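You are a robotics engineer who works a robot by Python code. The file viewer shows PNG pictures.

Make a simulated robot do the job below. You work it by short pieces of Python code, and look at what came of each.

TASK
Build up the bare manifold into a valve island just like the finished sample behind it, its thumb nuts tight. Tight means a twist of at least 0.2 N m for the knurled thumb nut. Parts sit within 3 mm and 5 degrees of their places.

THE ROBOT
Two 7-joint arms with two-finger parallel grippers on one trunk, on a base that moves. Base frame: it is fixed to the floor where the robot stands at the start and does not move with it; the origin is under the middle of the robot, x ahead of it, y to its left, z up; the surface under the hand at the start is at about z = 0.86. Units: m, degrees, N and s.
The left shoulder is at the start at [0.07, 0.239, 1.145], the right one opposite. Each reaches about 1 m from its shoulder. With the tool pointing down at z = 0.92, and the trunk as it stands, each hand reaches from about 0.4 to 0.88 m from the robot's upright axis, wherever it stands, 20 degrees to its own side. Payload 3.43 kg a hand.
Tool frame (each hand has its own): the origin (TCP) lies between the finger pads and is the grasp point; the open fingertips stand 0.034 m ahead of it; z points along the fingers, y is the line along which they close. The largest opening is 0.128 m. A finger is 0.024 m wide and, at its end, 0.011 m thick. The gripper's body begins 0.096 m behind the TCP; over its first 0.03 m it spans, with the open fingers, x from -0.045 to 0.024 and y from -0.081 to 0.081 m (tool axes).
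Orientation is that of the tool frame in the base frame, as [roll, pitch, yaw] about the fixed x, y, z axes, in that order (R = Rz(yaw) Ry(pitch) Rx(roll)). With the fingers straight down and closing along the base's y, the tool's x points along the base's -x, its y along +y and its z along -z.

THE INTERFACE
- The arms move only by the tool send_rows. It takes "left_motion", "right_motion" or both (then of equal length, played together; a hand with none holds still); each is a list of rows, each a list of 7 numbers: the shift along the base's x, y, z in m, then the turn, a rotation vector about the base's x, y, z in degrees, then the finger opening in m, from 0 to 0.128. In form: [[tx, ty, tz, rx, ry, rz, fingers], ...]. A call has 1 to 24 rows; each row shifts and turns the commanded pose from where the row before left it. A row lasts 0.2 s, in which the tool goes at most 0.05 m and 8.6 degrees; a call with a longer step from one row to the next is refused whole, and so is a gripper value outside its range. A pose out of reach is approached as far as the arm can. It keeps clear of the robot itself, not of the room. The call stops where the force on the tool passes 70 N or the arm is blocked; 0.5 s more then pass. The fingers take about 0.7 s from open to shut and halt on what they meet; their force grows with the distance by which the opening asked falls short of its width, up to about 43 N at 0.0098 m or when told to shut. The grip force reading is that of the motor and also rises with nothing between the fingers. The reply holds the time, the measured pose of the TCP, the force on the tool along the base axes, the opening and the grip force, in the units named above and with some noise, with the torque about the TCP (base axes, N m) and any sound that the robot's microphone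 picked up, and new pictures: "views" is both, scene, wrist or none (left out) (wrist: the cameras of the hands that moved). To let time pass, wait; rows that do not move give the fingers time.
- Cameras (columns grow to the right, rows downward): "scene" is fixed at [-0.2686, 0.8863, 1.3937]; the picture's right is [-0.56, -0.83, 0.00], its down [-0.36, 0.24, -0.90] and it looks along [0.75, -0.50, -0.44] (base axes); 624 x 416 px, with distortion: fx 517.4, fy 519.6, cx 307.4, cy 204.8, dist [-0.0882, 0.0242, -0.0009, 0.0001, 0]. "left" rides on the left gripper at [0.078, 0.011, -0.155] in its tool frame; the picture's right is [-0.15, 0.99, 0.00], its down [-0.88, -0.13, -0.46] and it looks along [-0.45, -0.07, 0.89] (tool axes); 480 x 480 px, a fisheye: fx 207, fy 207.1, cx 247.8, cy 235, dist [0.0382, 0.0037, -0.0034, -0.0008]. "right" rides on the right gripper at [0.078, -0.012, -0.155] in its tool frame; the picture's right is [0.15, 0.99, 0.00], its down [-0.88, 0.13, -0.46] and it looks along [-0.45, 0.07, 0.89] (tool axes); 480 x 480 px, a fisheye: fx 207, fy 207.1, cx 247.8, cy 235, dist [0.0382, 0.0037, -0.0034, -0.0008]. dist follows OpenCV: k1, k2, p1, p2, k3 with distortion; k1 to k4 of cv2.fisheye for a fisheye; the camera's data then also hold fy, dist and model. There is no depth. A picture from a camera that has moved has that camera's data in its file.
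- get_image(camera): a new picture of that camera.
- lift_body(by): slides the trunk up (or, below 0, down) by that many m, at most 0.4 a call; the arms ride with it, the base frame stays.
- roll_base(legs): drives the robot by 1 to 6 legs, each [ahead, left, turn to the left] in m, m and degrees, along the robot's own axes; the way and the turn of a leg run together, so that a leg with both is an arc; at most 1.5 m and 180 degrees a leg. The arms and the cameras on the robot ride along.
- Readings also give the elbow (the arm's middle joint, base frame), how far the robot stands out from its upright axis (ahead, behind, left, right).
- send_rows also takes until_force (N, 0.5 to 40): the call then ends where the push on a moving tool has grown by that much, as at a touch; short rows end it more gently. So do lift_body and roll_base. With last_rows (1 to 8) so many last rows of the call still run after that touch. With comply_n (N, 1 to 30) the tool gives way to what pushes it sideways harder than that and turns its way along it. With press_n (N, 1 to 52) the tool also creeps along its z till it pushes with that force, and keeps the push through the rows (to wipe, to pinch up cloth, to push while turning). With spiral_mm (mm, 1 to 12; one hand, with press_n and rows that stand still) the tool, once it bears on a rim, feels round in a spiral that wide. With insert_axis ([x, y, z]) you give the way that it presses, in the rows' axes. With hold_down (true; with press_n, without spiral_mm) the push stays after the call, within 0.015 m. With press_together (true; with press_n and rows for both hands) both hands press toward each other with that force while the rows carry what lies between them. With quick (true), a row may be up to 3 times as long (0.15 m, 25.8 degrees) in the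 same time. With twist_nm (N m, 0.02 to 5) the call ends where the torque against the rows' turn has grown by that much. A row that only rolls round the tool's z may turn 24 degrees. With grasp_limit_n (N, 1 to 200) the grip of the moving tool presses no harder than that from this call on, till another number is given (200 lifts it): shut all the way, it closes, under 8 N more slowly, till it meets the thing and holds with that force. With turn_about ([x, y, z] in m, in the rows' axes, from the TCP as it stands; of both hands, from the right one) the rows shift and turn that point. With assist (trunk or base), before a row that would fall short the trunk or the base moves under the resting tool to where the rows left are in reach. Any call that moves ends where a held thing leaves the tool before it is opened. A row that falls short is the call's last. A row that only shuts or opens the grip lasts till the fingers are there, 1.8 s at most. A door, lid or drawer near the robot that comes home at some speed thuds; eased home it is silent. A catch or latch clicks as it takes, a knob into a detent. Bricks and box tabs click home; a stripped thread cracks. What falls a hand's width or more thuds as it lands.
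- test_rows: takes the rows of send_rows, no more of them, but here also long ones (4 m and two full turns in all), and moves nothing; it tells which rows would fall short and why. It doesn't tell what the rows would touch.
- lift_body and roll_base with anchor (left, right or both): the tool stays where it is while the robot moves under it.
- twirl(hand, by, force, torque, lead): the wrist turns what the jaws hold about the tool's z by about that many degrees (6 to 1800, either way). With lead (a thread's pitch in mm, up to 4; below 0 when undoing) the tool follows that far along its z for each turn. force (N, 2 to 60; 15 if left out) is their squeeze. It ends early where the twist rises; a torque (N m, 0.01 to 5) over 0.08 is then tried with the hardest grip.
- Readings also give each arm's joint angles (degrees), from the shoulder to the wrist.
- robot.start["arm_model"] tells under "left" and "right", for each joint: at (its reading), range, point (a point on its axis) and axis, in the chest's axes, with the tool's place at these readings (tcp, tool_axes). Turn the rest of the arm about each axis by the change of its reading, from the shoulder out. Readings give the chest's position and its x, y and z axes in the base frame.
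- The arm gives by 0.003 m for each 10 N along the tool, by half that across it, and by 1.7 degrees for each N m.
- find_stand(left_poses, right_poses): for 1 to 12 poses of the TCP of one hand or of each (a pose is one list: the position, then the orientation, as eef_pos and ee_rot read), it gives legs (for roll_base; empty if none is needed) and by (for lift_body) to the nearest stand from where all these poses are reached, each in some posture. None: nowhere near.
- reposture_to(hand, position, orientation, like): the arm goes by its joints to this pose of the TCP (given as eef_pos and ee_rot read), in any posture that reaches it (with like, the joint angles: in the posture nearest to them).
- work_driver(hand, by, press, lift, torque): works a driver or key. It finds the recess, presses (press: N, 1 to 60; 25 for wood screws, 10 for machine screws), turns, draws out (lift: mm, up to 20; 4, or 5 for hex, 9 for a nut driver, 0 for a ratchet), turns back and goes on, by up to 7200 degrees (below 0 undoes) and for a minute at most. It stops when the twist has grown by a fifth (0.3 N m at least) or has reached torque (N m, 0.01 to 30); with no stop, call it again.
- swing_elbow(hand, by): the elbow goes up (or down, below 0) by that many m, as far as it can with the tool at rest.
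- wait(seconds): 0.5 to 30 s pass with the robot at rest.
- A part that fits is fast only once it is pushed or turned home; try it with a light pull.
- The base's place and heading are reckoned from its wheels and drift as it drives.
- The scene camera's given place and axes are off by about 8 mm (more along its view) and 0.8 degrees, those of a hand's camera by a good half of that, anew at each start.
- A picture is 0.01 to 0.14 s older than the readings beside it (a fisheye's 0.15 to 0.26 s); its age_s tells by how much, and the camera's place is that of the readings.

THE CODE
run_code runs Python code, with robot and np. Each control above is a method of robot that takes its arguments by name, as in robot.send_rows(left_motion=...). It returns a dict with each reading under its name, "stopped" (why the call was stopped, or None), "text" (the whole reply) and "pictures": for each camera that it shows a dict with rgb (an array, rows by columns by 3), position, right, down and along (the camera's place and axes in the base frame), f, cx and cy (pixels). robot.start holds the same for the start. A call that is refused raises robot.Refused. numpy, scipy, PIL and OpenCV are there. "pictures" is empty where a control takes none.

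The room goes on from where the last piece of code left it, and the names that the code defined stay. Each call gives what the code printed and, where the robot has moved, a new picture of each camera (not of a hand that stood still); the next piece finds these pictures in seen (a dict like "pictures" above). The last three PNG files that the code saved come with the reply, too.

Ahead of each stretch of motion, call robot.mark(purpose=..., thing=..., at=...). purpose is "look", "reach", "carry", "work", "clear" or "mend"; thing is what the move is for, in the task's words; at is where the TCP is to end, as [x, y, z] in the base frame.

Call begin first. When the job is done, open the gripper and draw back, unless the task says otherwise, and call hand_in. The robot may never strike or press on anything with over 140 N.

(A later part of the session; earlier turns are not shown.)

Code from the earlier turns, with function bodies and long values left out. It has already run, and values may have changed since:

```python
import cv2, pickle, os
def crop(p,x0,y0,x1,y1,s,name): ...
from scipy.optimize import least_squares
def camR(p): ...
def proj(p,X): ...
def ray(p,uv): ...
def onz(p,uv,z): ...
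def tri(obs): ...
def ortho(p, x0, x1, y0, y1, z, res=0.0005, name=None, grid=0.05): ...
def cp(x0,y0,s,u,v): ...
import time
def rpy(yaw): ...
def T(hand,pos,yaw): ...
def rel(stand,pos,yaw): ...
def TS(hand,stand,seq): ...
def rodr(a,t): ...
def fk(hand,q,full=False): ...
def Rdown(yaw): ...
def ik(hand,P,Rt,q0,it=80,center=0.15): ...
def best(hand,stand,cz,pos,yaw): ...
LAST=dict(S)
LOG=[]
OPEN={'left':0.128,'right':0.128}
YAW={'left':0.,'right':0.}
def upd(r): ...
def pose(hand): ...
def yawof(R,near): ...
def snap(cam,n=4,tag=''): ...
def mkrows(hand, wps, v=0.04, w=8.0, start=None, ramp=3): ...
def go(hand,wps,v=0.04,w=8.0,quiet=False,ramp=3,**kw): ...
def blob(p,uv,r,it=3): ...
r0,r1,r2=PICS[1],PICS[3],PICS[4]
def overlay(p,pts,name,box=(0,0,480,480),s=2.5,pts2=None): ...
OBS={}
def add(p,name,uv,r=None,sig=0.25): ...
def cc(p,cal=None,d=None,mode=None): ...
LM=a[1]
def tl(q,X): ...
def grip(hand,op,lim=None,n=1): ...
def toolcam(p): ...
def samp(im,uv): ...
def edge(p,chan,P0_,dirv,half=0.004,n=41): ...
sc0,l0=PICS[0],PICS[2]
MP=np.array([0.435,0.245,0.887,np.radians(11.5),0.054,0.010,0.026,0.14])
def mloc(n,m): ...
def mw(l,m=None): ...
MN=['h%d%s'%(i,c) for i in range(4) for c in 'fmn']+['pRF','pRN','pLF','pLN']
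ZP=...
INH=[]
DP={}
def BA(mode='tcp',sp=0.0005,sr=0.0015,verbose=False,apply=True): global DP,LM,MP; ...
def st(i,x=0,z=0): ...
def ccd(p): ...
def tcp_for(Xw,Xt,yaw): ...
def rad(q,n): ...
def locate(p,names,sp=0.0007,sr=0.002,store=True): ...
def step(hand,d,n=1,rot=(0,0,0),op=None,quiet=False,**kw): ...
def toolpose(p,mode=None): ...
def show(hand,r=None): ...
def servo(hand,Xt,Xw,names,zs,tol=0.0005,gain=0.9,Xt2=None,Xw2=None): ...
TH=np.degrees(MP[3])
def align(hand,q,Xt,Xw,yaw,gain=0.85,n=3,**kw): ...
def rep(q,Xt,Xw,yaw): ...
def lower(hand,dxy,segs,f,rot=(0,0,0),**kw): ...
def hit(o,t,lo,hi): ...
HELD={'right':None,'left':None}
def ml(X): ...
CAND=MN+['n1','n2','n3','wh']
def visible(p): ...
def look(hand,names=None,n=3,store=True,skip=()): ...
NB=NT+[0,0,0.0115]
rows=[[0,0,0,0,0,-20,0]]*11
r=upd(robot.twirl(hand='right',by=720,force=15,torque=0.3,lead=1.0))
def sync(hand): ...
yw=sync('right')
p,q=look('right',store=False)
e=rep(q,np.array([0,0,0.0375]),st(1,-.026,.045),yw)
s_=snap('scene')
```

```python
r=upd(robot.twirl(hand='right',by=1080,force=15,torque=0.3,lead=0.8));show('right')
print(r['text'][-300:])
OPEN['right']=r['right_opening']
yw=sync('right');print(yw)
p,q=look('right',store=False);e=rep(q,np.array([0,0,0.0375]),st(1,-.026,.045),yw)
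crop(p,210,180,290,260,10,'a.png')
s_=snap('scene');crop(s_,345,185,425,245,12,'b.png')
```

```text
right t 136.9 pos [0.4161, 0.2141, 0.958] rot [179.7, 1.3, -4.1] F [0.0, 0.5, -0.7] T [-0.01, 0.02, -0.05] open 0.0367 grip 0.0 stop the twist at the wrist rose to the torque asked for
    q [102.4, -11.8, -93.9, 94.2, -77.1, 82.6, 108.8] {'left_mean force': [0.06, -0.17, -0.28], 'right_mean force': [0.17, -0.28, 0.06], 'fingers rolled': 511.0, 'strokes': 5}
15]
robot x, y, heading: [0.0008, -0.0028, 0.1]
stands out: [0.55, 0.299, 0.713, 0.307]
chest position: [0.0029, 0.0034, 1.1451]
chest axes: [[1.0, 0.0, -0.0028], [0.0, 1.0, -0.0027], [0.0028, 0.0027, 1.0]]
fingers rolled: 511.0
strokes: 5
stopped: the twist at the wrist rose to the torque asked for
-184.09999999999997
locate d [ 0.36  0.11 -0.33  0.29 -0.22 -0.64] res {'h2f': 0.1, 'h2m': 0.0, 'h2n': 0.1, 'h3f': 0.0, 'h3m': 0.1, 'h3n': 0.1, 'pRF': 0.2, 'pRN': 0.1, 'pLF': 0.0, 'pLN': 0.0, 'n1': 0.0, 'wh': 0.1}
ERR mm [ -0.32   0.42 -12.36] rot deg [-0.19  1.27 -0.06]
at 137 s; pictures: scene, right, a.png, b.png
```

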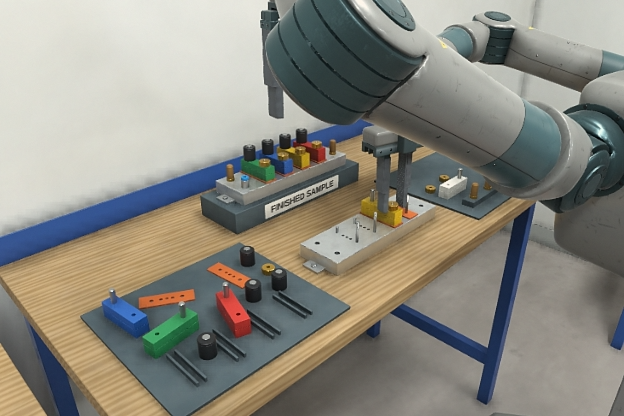

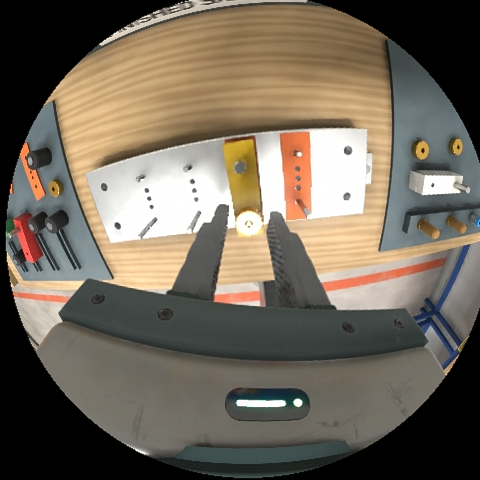

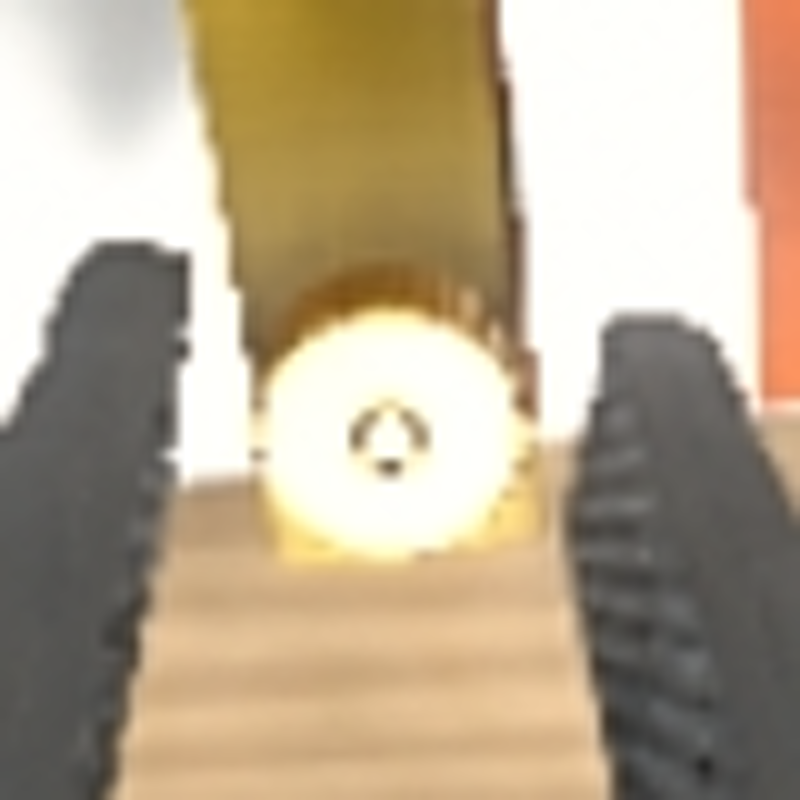

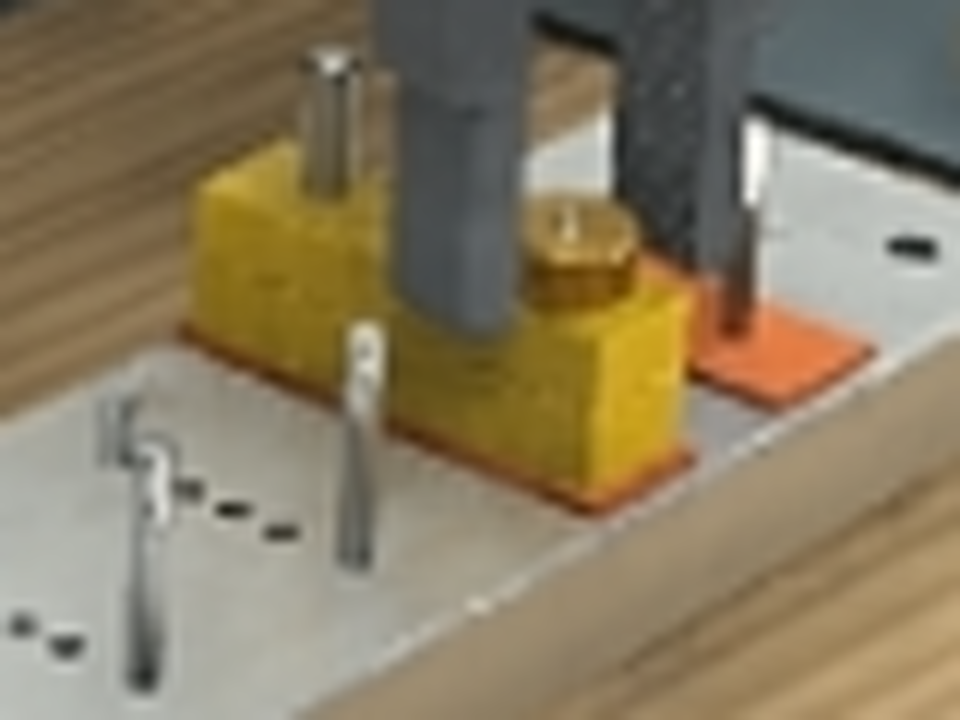

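```python
HELD['right']=None
P_,_=pose('right')
c=LM['n2']
robot.mark(purpose='reach',thing='thumb nut',at=[c[0],c[1],0.9015])
go('right',[(P_+[0,0,0.045],None,None),(P_+[0.015,-0.04,0.055],-178,None),([c[0]-0.01,c[1]+0.02,0.985],-90,None),([c[0],c[1],0.96],None,None),([c[0],c[1],0.925],None,None)])
p,q=look('right')
print((LM['n2']-q['T'])@q['RT'])
for k,uv,rr in [('g3a',(600,159),2.6),('g3b',(680,198),2.6),('g4a',(325,283),3),('g4b',(449,263),3),('re',(673,337),3.4),('gr',(348,415),3.4),('bl',(254,339),3.4),('n4',(793,147),2.6)]: add(sc0,k,cp(70,230,4,*uv),rr,.3)
for k,uv in dict(c1=(707,75),c2=(835,165),c3=(731,208),c4=(544,428),reA=(622,214),grA=(446,293),blA=(167,241),mL1=(679,50),mL2=(1119,309),mL3=(42,346)).items(): add(sc0,k,cp(70,230,4,*uv),sig=.5)
crop(l0,230,105,390,255,7,'a.png')
```

```text
right t 141.1 pos [0.5395, -0.0853, 0.924] rot [-179.8, -0.1, 90.2] F [-0.4, 1.4, -0.2] T [-0.02, 0.0, 0.01] open 0.0367 grip 0.1 stop None
    q [92.0, 28.6, -89.5, 111.1, -87.7, 90.6, -7.6] {}
locate d [-0.34  0.17  0.06 -0.35  0.07 -0.  ] res {'n1': 0.1, 'n2': 0.1, 'wh': 0.1}
[ 0.0005 -0.0008  0.049 ]
at 141 s; pictures: scene, right, a.png
```

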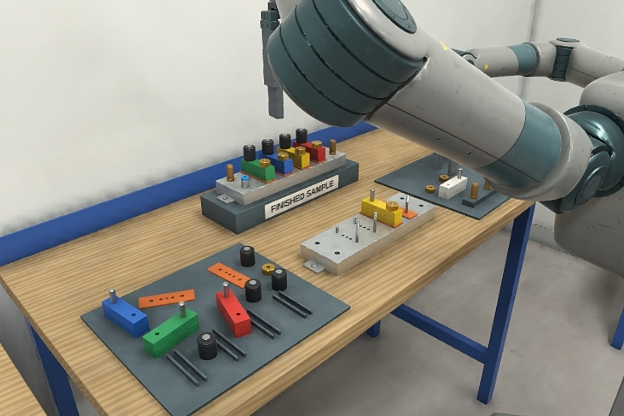

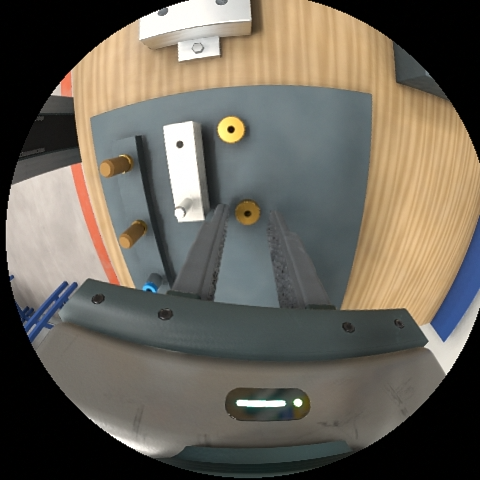

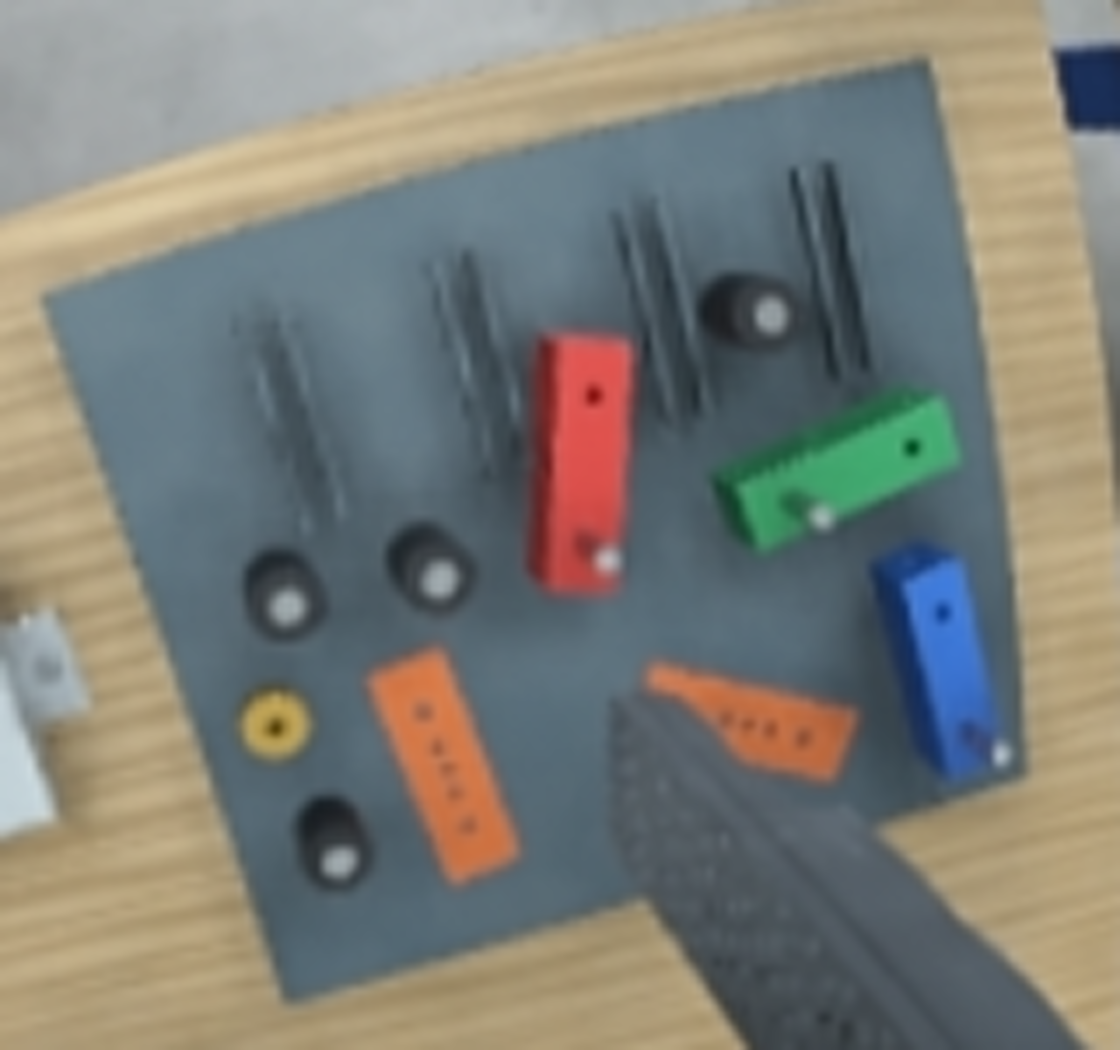

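```python
for k,uv,rr in [('g3a',(467,824),2.2),('g3b',(423,712),2.2),('g4a',(803,737),2.2),('re',(593,395),2.6),('gr',(912,446),2.6),('bl',(942,611),2.4),('n4',(275,726),2.6)]: add(l0,k,cp(230,105,7,*uv),rr,.3)
for k,uv in dict(c1=(339,860),c2=(287,606),c3=(440,578),c4=(770,315),reA=(607,559),grA=(821,516),blA=(1000,752),mL1=(286,1003),mL2=(43,299),mL3=(1027,773)).items(): add(l0,k,cp(230,105,7,*uv),sig=.5)
add(r0,'n4',cp(280,20,5,841,469),sig=.6)
for k in ('mR1','mR2','mR3','mL1','mL2','mL3'): ZP[k]=(0.864,.001)
for k in ('g3a','g3b','g4a','g4b'): ZP[k]=(0.867,.001)
BA('avg',sp=0.0008,sr=0.002)
LL=['g3a','g3b','g4a','g4b','re','gr','bl','n4','c1','c2','c3','c4','reA','grA','blA','mL1','mL2','mL3']
LM['g4b']=onz(ccd(sc0),OBS[(0,'g4b')][0],0.867)
for k in LL: print(k,LM[k])
c=(LM['g4a']+LM['g4b'])/2;d=LM['g4a']-LM['g4b'];yw=np.degrees(np.arctan2(d[1],d[0]));print(c,yw)
robot.mark(purpose='reach',thing='gasket',at=[c[0],c[1],0.90])
go('left',[([0.42,0.63,1.04],55,0.07)])
time.sleep(.4);p=snap('left');l1=p;q=cc(p)
overlay(p,{k:proj(q,LM[k]) for k in LL+MN},'a.png',(40,40,420,320),3)
```

```text
avg cost 140.7 dof 603
right [-5.8   0.84 11.72 -2.59 10.95  8.85] +- [0.42 0.22 0.64 0.75 1.3  1.2 ]
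left [ 1.45 -1.43  4.4   5.43  2.27 -8.3 ] +- [2.73 1.92 2.18 3.65 5.51 2.84]
scene [-1.04  3.41  7.22  4.64  6.49 -7.97] +- [4.22 1.94 4.28 2.2  4.17 2.43]
manifold [0.4369 0.2459 0.888  0.1928 0.0551 0.01   0.026  0.1401] 11.048347359904627 +- [0.39 0.32 0.62 1.21 0.1  0.04 0.06 0.23]
g3a [0.4873 0.5724 0.8669]
g3b [0.4379 0.5569 0.8672]
g4a [0.4657 0.7125 0.8671]
g4b [0.45   0.6627 0.867 ]
re [0.3204 0.6196 0.8939]
gr [0.3457 0.7416 0.8938]
bl [0.409  0.7571 0.8941]
n4 [0.4335 0.5    0.8756]
c1 [0.481  0.5178 0.8965]
c2 [0.3823 0.5078 0.8971]
c3 [0.3784 0.5614 0.8977]
c4 [0.2962 0.6846 0.8964]
reA [0.3714 0.6142 0.9195]
grA [0.3628 0.6929 0.9187]
blA [0.4577 0.7735 0.9178]
mL1 [0.5589 0.4941 0.864 ]
mL2 [0.2686 0.439  0.8631]
mL3 [0.4936 0.8251 0.8637]
[0.4578 0.6876 0.867 ] 72.54721613155958
left t 144.1 pos [0.4178, 0.6279, 1.039] rot [179.9, -0.2, -125.1] F [0.2, 0.3, 0.3] T [0.01, 0.04, -0.01] open 0.07 grip 0.0 stop None
    q [12.0, 106.3, -8.2, 102.5, -73.6, 90.6, -115.3] {}
at 144 s; pictures: scene, left, a.png
```

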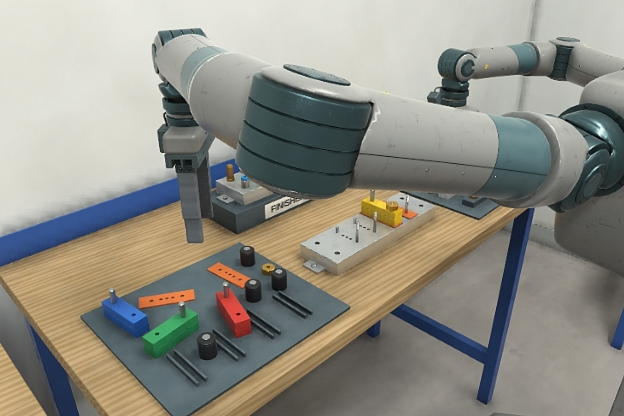

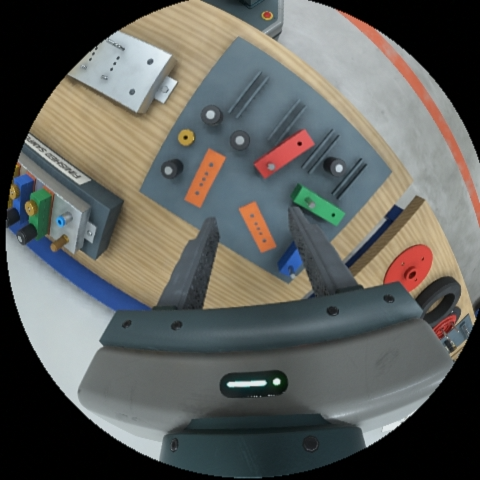

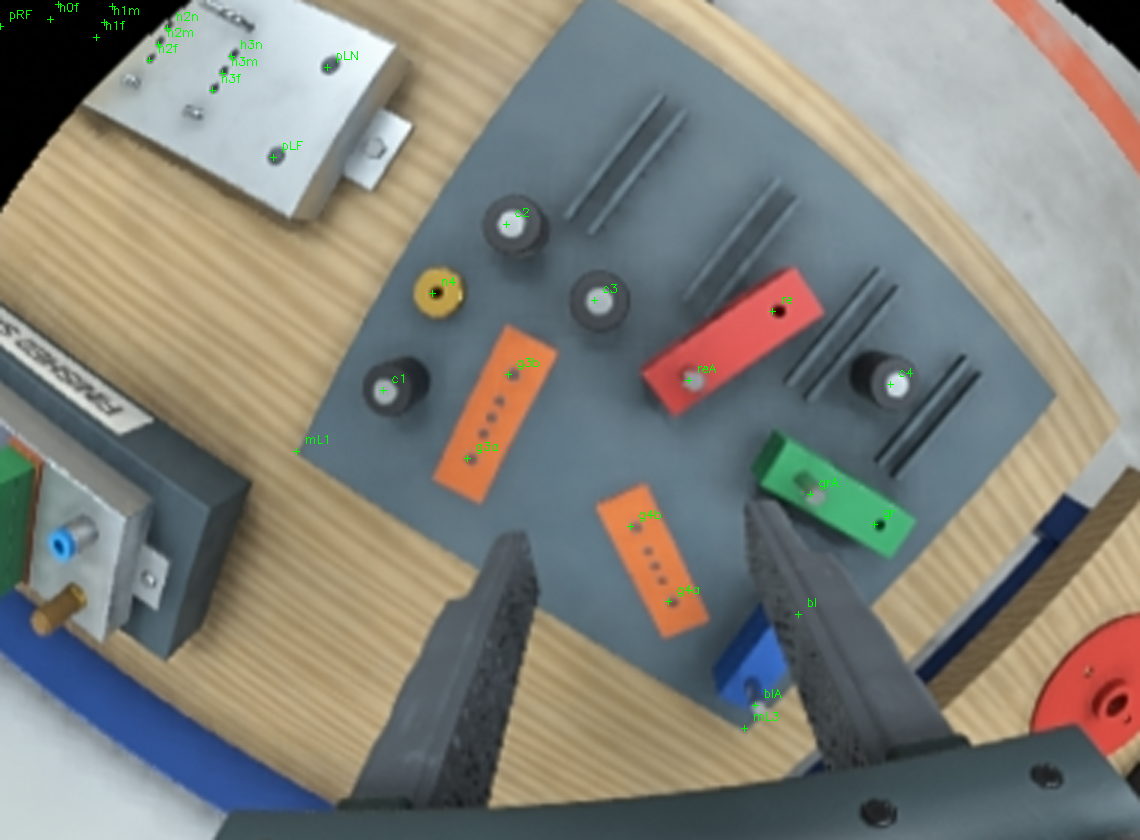

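```python
def blob(p,uv,r,it=3,sign=1):
    im=p['f32']; uv=np.array(uv,float)
    for k in range(it):
        g=np.arange(-r-1.5,r+1.51,0.25); g=g-g.mean(); U,V=np.meshgrid(g,g)
        pa=cv2.remap(im,(U+uv[0]).astype(np.float32),(V+uv[1]).astype(np.float32),cv2.INTER_CUBIC)
        lum=pa@np.array([0.3,0.59,0.11])*sign
        rr=np.hypot(U,V); bg=np.median(lum[(rr>r)&(rr<r+1.5)])
        d=np.clip(bg-lum,0,None)*(rr<=r); d=np.clip(d-0.3*d.max(),0,0.4*d.max())
        uv=uv+np.array([(d*U).sum(),(d*V).sum()])/(d.sum()+1e-9)
    return uv
COILS=['c1','c2','c3','c4']
def rad(q,n):
    r={'h':0.0025,'p':0.005,'c':0.0065}.get(n[0],0.003); return r*207/np.linalg.norm(LM[n]-q['position'])*1.1+1.3
def det(p,q,n,off=0): return blob(p,proj(q,LM[n])+off,rad(q,n),5,-1 if n[0]=='c' else 1)
def locate(p,names,sp=0.0007,sr=0.002,store=True):
    d=np.zeros(6)
    for it in range(2):
        q=cc(p,d=d); uv=np.array([det(p,q,n) for n in names]); X=np.array([LM[n] for n in names])
        s=least_squares(lambda d:np.r_[((proj(cc(p,d=d),X)-uv)/0.2).ravel(),d/np.array([sp]*3+[sr]*3)],d,x_scale=1e-3,loss='soft_l1',f_scale=2.5); d=s.x
    e=np.linalg.norm(proj(cc(p,d=d),X)-uv,axis=1)
    if (e>1.2).any() and (e<=1.2).sum()>=2:
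        k=e<=1.2
        d=least_squares(lambda d:np.r_[((proj(cc(p,d=d),X[k])-uv[k])/0.2).ravel(),d/np.array([sp]*3+[sr]*3)],d,x_scale=1e-3,loss='soft_l1',f_scale=2.5).x
        e=np.linalg.norm(proj(cc(p,d=d),X)-uv,axis=1)
    print('locate d',np.round(d*1e3,2),'res',' '.join('%s:%.1f'%a for a in zip(names,e)))
    if store:
        for n,u,ee in zip(names,uv,e):
            if ee<0.8: OBS[(p['id'],n)]=(u,0.25)
    DP[p['id']]=d
    return cc(p,d=d)
for n in ['g3a','g3b','g4a','g4b','re','gr','n4','c1','c2','c3','c4']: OBS[(l1['id'],n)]=(det(l1,q,n,np.array([1.3,0])),.25)
for n in ['pLN','pLF','h3n','h3m','h3f','h2f','h2m']: OBS[(l1['id'],n)]=(det(l1,q,n),.25)
add(l1,'mL1',cp(40,40,3,298,453),sig=.7);add(l1,'reA',cp(40,40,3,694,380),sig=.5);add(l1,'grA',cp(40,40,3,817,493),sig=.5)
BA('avg',sp=0.0008,sr=0.002)
c=(LM['g4a']+LM['g4b'])/2;d=LM['g4a']-LM['g4b'];yw=np.degrees(np.arctan2(d[1],d[0]));print(c,yw)
go('left',[([c[0]-0.003,c[1]-0.005,0.965],yw,0.046),([c[0],c[1],0.922],None,None)],v=0.03)
CAND+=['g3a','g3b','re','gr','bl','n4']+COILS
time.sleep(.4);p=snap('left');l2=p;q=cc(p)
overlay(p,{k:proj(q,LM[k]) for k in LL+MN},'a.png',(40,20,420,320),3)
```

```text
avg cost 149.6 dof 645
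right [-5.83  0.84 11.9  -2.61 10.9   8.32] +- [0.42 0.22 0.62 0.75 1.3  1.12]
left [  2.97  -4.06   4.79   2.43   0.13 -10.15] +- [1.29 1.27 1.31 2.9  2.88 2.05]
scene [-4.35  1.98  7.92  6.07  5.21 -5.77] +- [2.98 1.71 3.68 1.7  3.82 1.9 ]
manifold [0.4368 0.2457 0.8879 0.1934 0.055  0.01   0.026  0.14  ] 11.079402536213731 +- [0.35 0.29 0.58 1.11 0.09 0.04 0.06 0.2 ]
[0.4571 0.6883 0.8673] 72.08938467233736
left t 145.8 pos [0.4577, 0.6898, 0.9237] rot [-179.9, 0.0, -107.7] F [0.2, -0.1, -0.5] T [0.0, 0.0, -0.01] open 0.0459 grip 0.1 stop None
    q [-13.3, 102.0, 1.7, 89.9, -78.2, 78.2, -107.4] {}
at 146 s; pictures: scene, left, a.png
```

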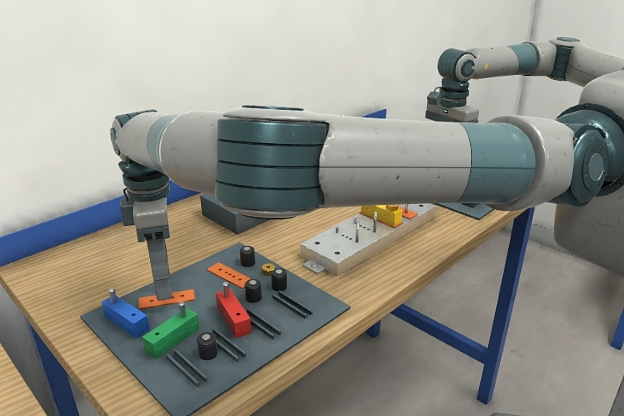

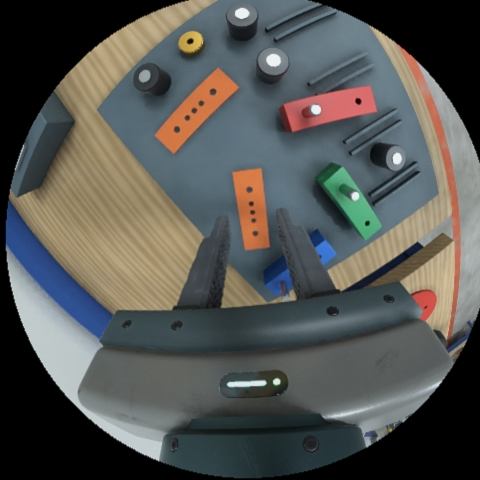

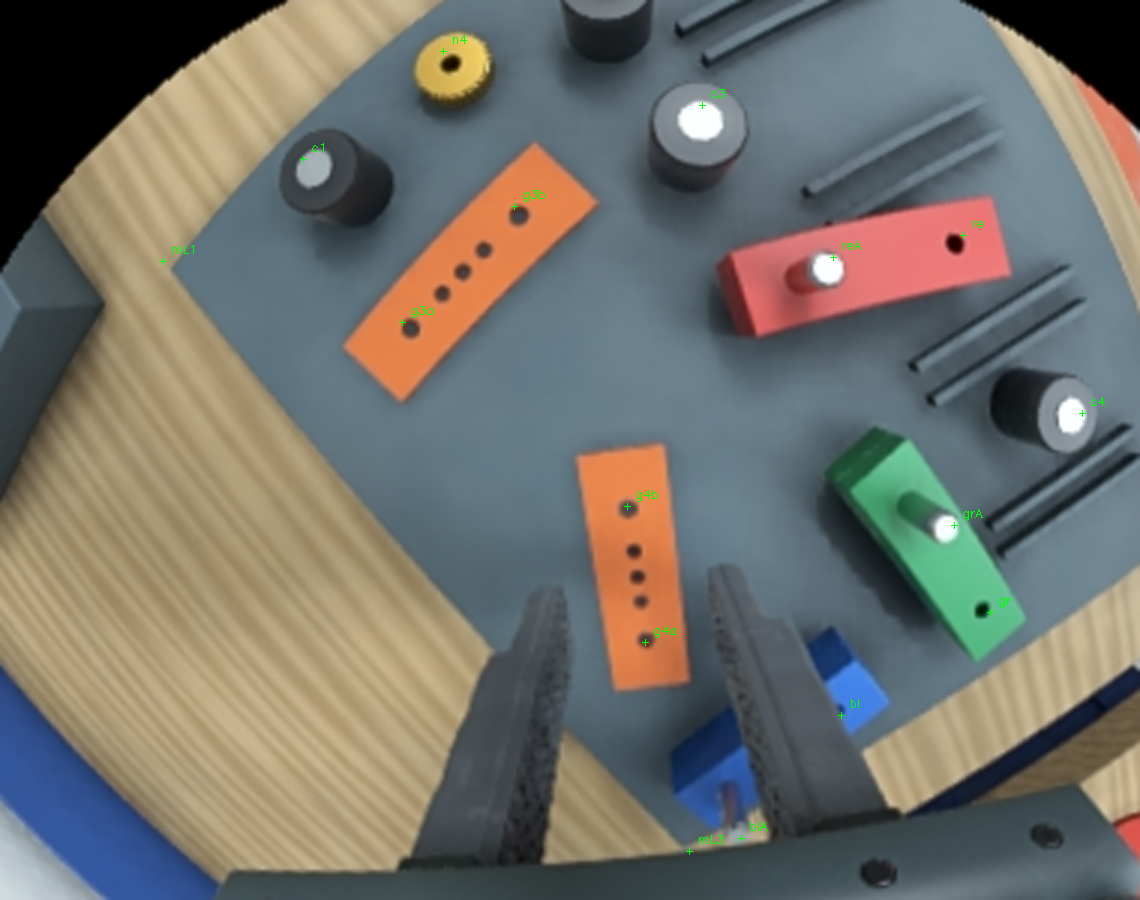

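```python
def settle(): return upd(robot.wait(seconds=0.5))
settle();show('left')
p=snap('left');l2=p;q=cc(p)
overlay(p,{k:proj(q,LM[k]) for k in LL+MN},'a.png',(40,20,420,320),3)
```

```text
left t 146.3 pos [0.4578, 0.6897, 0.9238] rot [-179.8, 0.1, -107.7] F [1.1, 0.6, -0.1] T [-0.02, 0.01, 0.0] open 0.0459 grip 0.0 stop None
    q [-13.2, 102.0, 1.6, 90.0, -78.2, 78.1, -107.4] {'left_mean force': [-0.35, -0.14, -0.04], 'right_mean force': [-0.13, 0.33, -0.17]}
at 146 s; pictures: scene, a.png
```

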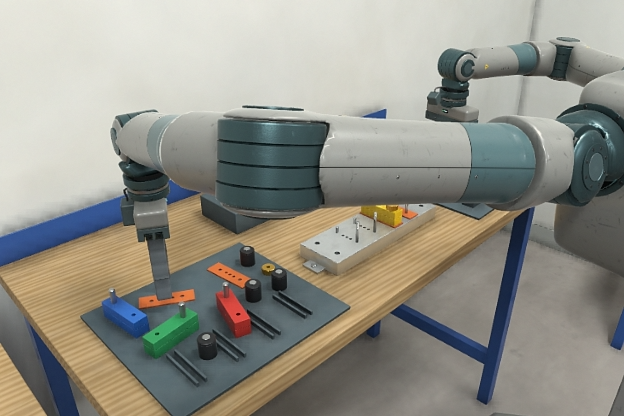

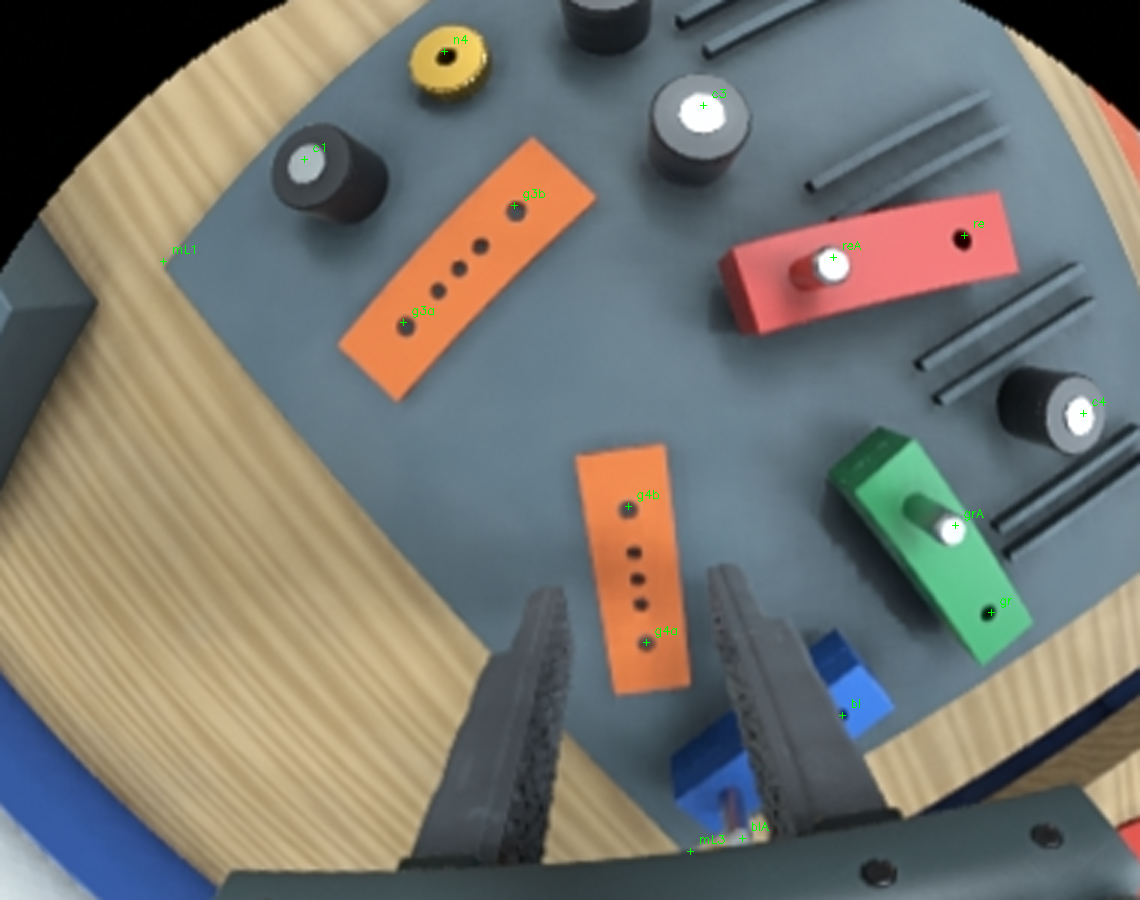

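```python
def look(hand,names=None,n=3,store=True,skip=(),wait=True):
    if wait: settle()
    p=snap(hand,n); names=[k for k in (names or visible(p)) if k not in skip]
    return p,(locate(p,names,0.001,0.003,store) if names else cc(p))
for n in ['g3a','g3b','g4a','g4b','re','gr','n4','c1','c3','c4']: OBS[(l2['id'],n)]=(det(l2,q,n,np.array([0,1.])),.25)
add(l2,'mL1',cp(40,20,3,165,267),sig=.7);add(l2,'reA',cp(40,20,3,832,264),sig=.4);add(l2,'grA',cp(40,20,3,953,530),sig=.4)
BA('avg',sp=0.0008,sr=0.002)
q=ccd(l2)
c=(LM['g4a']+LM['g4b'])/2;d=LM['g4a']-LM['g4b'];yw=np.degrees(np.arctan2(d[1],d[0]));print(c,yw,q['T'])
lower('left',(c-q['T'])[:2],[(0.004,7)],2)
p,q=look('left',wait=False)
ga,gb=[onz(q,blob(p,proj(q,LM[k]),5),0.8672) for k in ('g4a','g4b')];print(ga-LM['g4a'],gb-LM['g4b'])
if LAST['left_eef_pos'][2]<0.902 and np.linalg.norm(ga-LM['g4a'])<0.003:
    grip('left',0.0,15)
p=snap('left');lh=p
crop(p,170,130,330,290,6,'a.png')
```

```text
avg cost 155.5 dof 671
right [-5.86  0.82 11.76 -2.61 10.93  8.35] +- [0.42 0.22 0.6  0.75 1.3  1.08]
left [  3.35  -4.06   3.48   1.29  -0.1  -10.36] +- [1.02 1.08 1.   2.61 2.42 1.79]
scene [-6.41  2.51  9.56  6.74  5.31 -4.97] +- [2.62 1.59 3.36 1.58 3.56 1.75]
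manifold [0.4367 0.2458 0.8879 0.1933 0.0551 0.01   0.026  0.1401] 11.077186440228067 +- [0.35 0.28 0.56 1.07 0.08 0.04 0.06 0.19]
[0.4572 0.6892 0.8673] 72.20409485353758 [0.4579 0.6899 0.9244]
left t 148.5 pos [0.4583, 0.6874, 0.8993] rot [-179.8, 0.1, -107.7] F [0.1, 0.2, 0.2] T [-0.02, -0.02, 0.02] open 0.0459 grip 0.0 stop stopped in row 7 (left hand): the force on the tool changed by as much as was asked; the commanded pose now lies on the row's line, as far along as the tool got
    q [-16.4, 101.3, 2.1, 90.5, -79.1, 75.3, -106.8] {}
locate d [-0.29 -0.11  0.16 -0.38  0.58  0.49] res g3a:0.0 g3b:0.1 re:0.1 gr:0.1 n4:0.0 c1:0.1 c3:0.1 c4:0.1
[ 0. -0. -0.] [ 0.0001  0.0001 -0.0001]
left t 150.1 pos [0.458, 0.6875, 0.8994] rot [180.0, 0.0, -107.8] F [0.1, 0.3, 0.0] T [-0.02, 0.02, -0.01] open 0.0293 grip 11.8 stop None
    q [-16.5, 101.4, 2.2, 90.4, -79.0, 75.4, -106.9] {'left_mean force': [-0.09, -0.27, 0.2], 'right_mean force': [-0.07, 0.14, 0.08]}
at 150 s; pictures: scene, left, a.png
```

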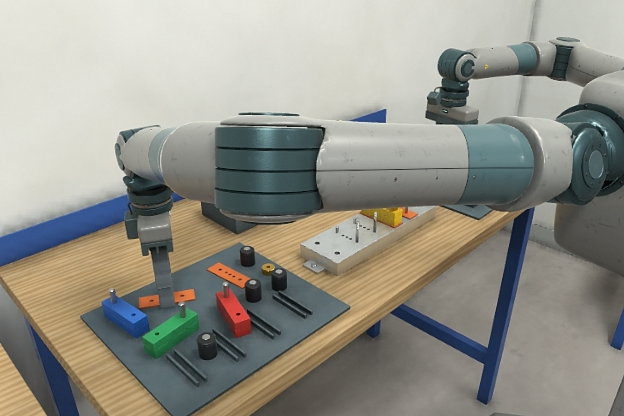

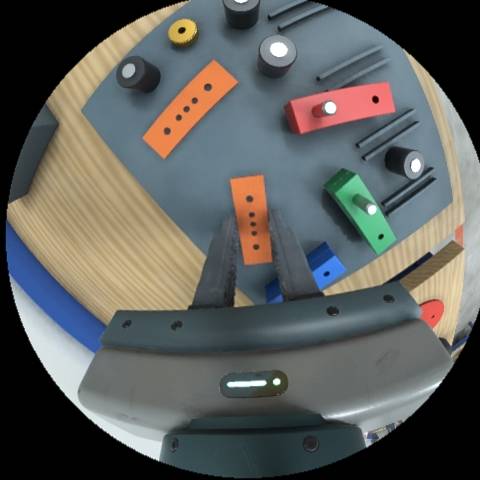

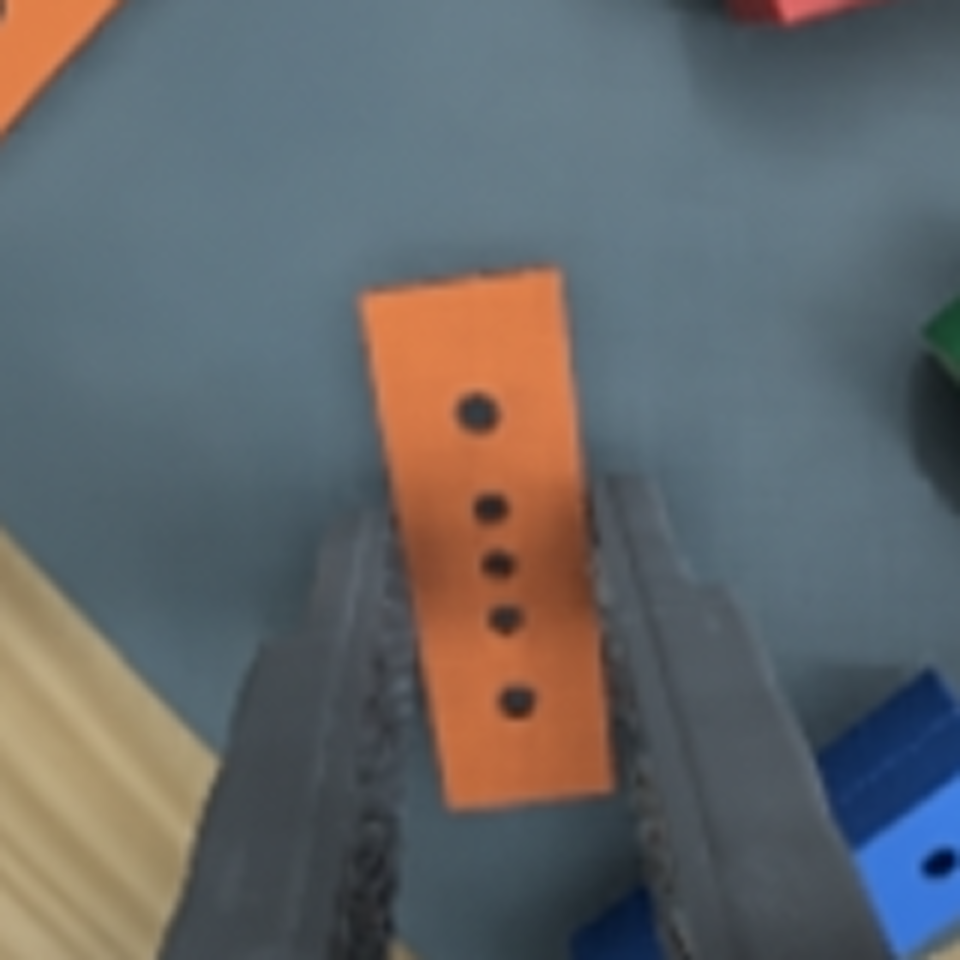

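```python
q=locate(lh,['g3a','g3b','re','gr','bl','n4','c1','c3','c4'],0.001,0.003)
INH.append(('left',blob(lh,cp(170,130,6,477,412),5),blob(lh,cp(170,130,6,517,701),4.5),0.0325,lh))
BA('avg',sp=0.0008,sr=0.002);TH=np.degrees(MP[3])
tc=toolcam(lh);GA,GB=onz(tc,INH[-1][1],0.0325),onz(tc,INH[-1][2],0.0325);print(GA,GB)
HELD['left']=([-.052,-.02,0.03],[.052,.02,0.036])
tg=tcp_for(st(2,-0.026,0.045+0.010),GA,TH);print(tg)
robot.mark(purpose='carry',thing='gasket',at=[tg[0],tg[1],0.924])
P_,_=pose('left')
go('left',[(P_+[0,0,0.04],None,None),(P_+[-0.005,-0.04,0.09],67,None),(tg+[0.0,0.035,0.025],TH,None),(tg+[0,0,0.012],None,None),(tg,None,None)],v=0.04,ramp=4)
p,q=look('left');e=rep(q,GA,st(2,-.026,.045),TH);print(tl(q,GB)-st(2,.026,.045),LAST['left_elbow'])
overlay(p,{**{k:proj(q,LM[k]) for k in visible(p)},**{'S%d'%i:proj(q,st(i,-.026,.045)) for i in range(4)}},'a.png',(100,130,400,310),4)
```

```text
locate d [ 0.05 -0.62  0.57  0.5  -1.81  0.29] res g3a:0.2 g3b:0.0 re:0.1 gr:0.2 bl:0.4 n4:0.0 c1:0.1 c3:0.1 c4:0.1
avg cost 158.5 dof 708
right [-5.83  0.84 11.76 -2.6  10.9   8.53] +- [0.41 0.22 0.59 0.75 1.3  1.  ]
left [  3.45  -4.46   3.19   0.72  -0.35 -10.39] +- [0.87 0.54 0.72 2.31 2.11 1.44]
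scene [-6.76  2.52 10.27  7.11  5.53 -4.76] +- [2.44 1.53 3.08 1.48 3.44 1.65]
manifold [0.4368 0.2458 0.888  0.1931 0.0551 0.01   0.026  0.1401] 11.066177317679497 +- [0.3  0.27 0.54 0.96 0.07 0.04 0.05 0.16]
[0.0248 0.0001 0.0325] [-0.0272 -0.      0.0325]
[0.4304 0.2725 0.9755]
left t 154.5 pos [0.43, 0.2725, 0.9751] rot [-179.9, 0.1, -168.9] F [-0.2, -0.6, 0.0] T [0.05, -0.03, -0.04] open 0.0293 grip 12.4 stop None
    q [-38.1, 134.2, 36.1, 135.0, -72.1, 59.4, -101.2] {}
locate d [-0.07 -0.24 -0.91 -3.23  0.08 -1.33] res h3f:0.1 h3m:0.2 h3n:0.1 pRF:0.1 pRN:0.1 pLF:0.1 pLN:0.2 n1:0.1 n2:0.1 wh:0.1 g3a:0.1 g3b:0.3 n4:0.2 c1:2.0 c2:0.2 c3:0.1
ERR mm [-0.24 -0.56  9.03] rot deg [-0.3  -0.1   0.03]
[-0.0002 -0.0007  0.0091] [0.2793, 0.535, 1.3743]
at 155 s; pictures: scene, left, a.png
```

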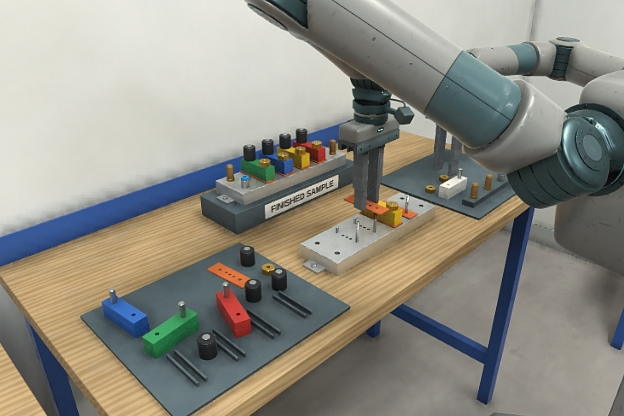

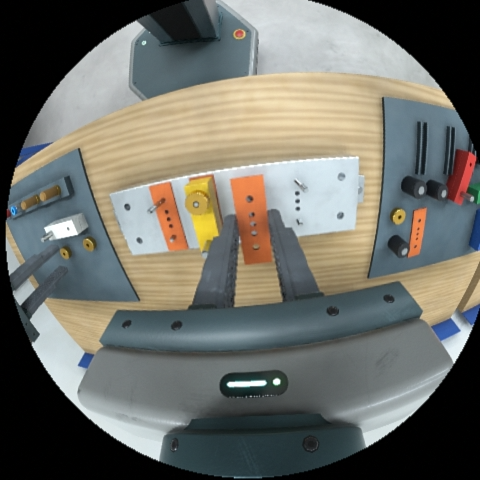

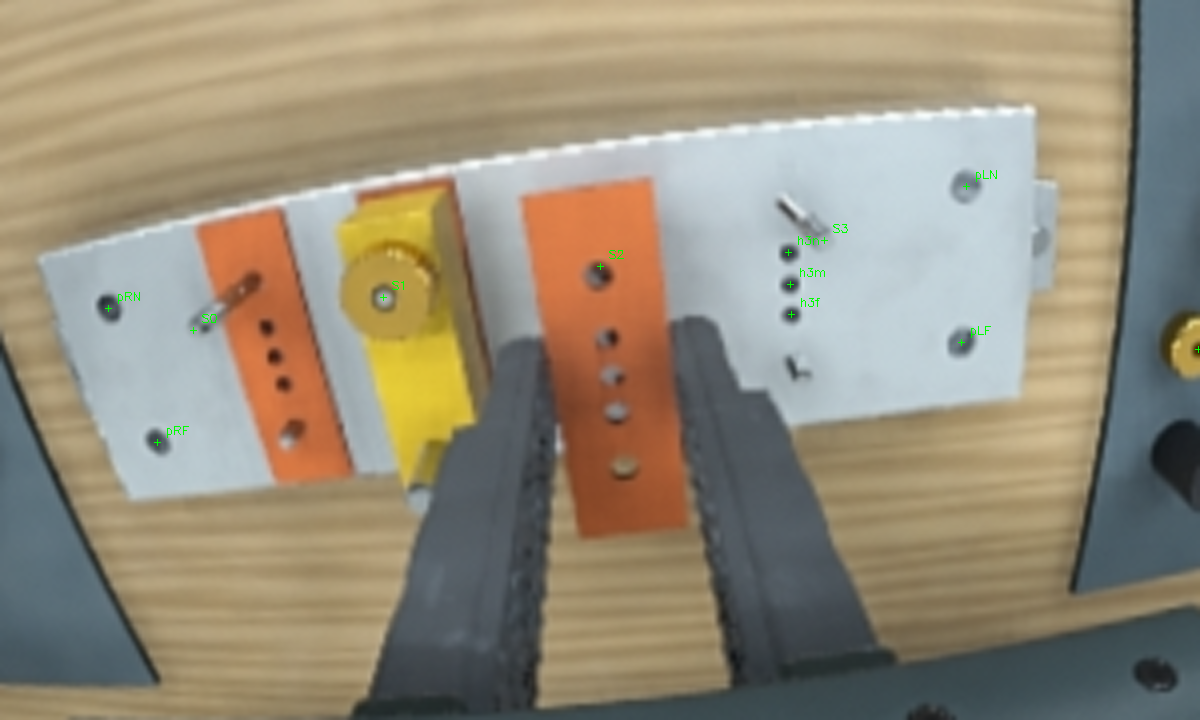

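```python
BA('avg',sp=0.0008,sr=0.002);TH=np.degrees(MP[3])
tc=toolcam(lh);GA,GB=onz(tc,INH[-1][1],0.0325),onz(tc,INH[-1][2],0.0325);q=ccd(p);e=rep(q,GA,st(2,-.026,.045),TH)
r=lower('left',-e[:2]*.9,[(0.002,7)],3)
p,q=look('left',store=False,skip=['c1']);e=rep(q,GA,st(2,-.026,.045),TH);print(tl(q,GB)-st(2,.026,.045),LAST['left_mean force'])
```

```text
avg cost 164.6 dof 738
right [-5.81  0.83 11.86 -2.66 10.83  8.55] +- [0.41 0.22 0.54 0.74 1.29 0.93]
left [  3.47  -4.14   3.61   2.24  -0.07 -10.01] +- [0.74 0.44 0.63 1.73 1.96 1.22]
scene [-6.34  2.61  8.96  6.75  4.69 -5.24] +- [2.35 1.43 2.87 1.36 3.28 1.6 ]
manifold [0.4368 0.2458 0.8878 0.1931 0.0551 0.01   0.026  0.1401] 11.061975841829309 +- [0.27 0.25 0.49 0.87 0.07 0.04 0.05 0.15]
ERR mm [-0.41 -0.63  9.54] rot deg [-0.19 -0.11  0.07]
left t 156.8 pos [0.4299, 0.2732, 0.9672] rot [-179.8, 0.2, -168.8] F [-0.1, -0.4, -0.4] T [-0.04, -0.01, 0.03] open 0.0293 grip 12.8 stop stopped in row 7 (left hand): the force on the tool changed by as much as was asked; the commanded pose now lies on the row's line, as far along as the tool got
    q [-38.8, 134.0, 35.5, 135.2, -73.4, 58.7, -100.8] {}
locate d [ 0.02  0.34  0.18 -0.89  0.66 -0.59] res h3f:0.1 h3m:0.1 h3n:0.1 pRF:0.2 pRN:0.2 pLF:0.3 pLN:0.5 n1:0.0 n2:0.2 wh:0.1 g3a:0.0 g3b:0.2 n4:0.1 c2:0.0 c3:0.1
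ERR mm [-0.49  1.4   1.99] rot deg [-0.26 -0.08  0.09]
[-0.0006  0.0013  0.002 ] [0.25, -0.44, 0.34]
at 157 s; pictures: scene, left
```

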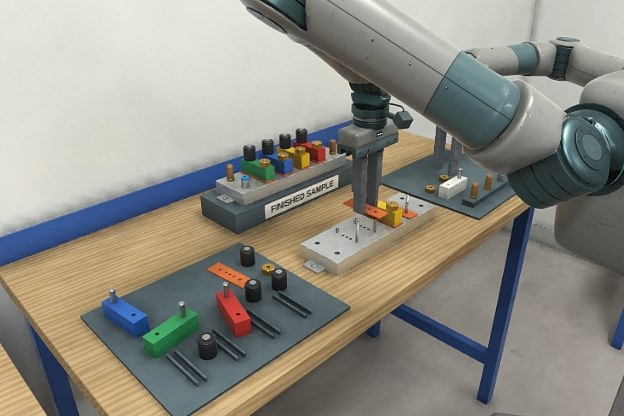

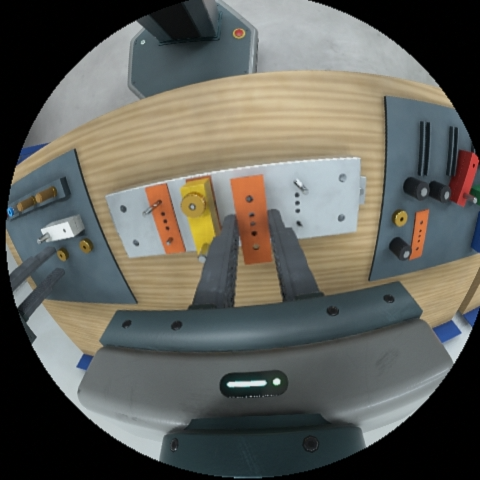

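```python
r=lower('left',-e[:2]*.85,[(0,2),(0.0015,4)],3)
p,q=look('left',store=False,skip=['c1']);e=rep(q,GA,st(2,-.026,.045),TH);print(tl(q,GB)-st(2,.026,.045),LAST['left_mean force'])
if e[2]<-0.001:
    r=lower('left',-e[:2]*.7,[(0.003,1),(0.0045,4),(0.003,6),(0.002,2)],6)
    p,q=look('left',store=False,skip=['c1']);e=rep(q,GA,st(2,-.026,0),TH);print(tl(q,GB)-st(2,.026,0),LAST['left_mean force'])
crop(p,200,160,300,280,8,'b.png')
```

```text
left t 159.1 pos [0.4305, 0.272, 0.9631] rot [-179.9, 0.1, -168.8] F [0.2, 0.0, 0.9] T [0.01, -0.03, 0.03] open 0.0293 grip 12.4 stop None
    q [-39.5, 134.5, 35.4, 135.2, -74.1, 58.1, -100.2] {}
locate d [-0.51  0.31 -0.48 -0.97 -0.96 -0.22] res h3m:0.2 h3n:0.1 pRF:0.1 pRN:0.3 pLF:0.1 pLN:0.1 n1:0.1 n2:0.1 wh:0.2 g3a:0.3 g3b:0.2 n4:0.1 c2:0.2 c3:0.1
ERR mm [ 0.21 -0.35 -2.7 ] rot deg [-0.19 -0.17  0.06]
[ 0.0001 -0.0005 -0.0026] [-0.29, 0.24, 0.09]
left t 162.7 pos [0.4296, 0.2746, 0.9242] rot [-179.9, 0.1, -168.9] F [0.3, -1.7, 0.1] T [-0.05, 0.01, -0.02] open 0.0293 grip 12.7 stop stopped in row 13 (left hand): the force on the tool changed by as much as was asked; the commanded pose now lies on the row's line, as far along as the tool got
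    q [-44.2, 135.3, 33.2, 136.1, -81.0, 54.3, -96.3] {}
locate d [ 0.25 -0.26  0.04 -0.48 -0.63 -0.59] res h3m:0.1 h3n:0.1 pRF:0.0 pRN:0.2 pLF:0.2 pLN:0.4 n1:0.1 n2:0.2 wh:0.1 g3b:0.1 n4:0.2 c2:0.1 c3:0.1
ERR mm [-0.59  0.71  3.57] rot deg [-0.24 -0.16  0.02]
[-0.0007  0.0005  0.0037] [1.17, -0.98, 0.08]
at 163 s; pictures: scene, left, b.png
```

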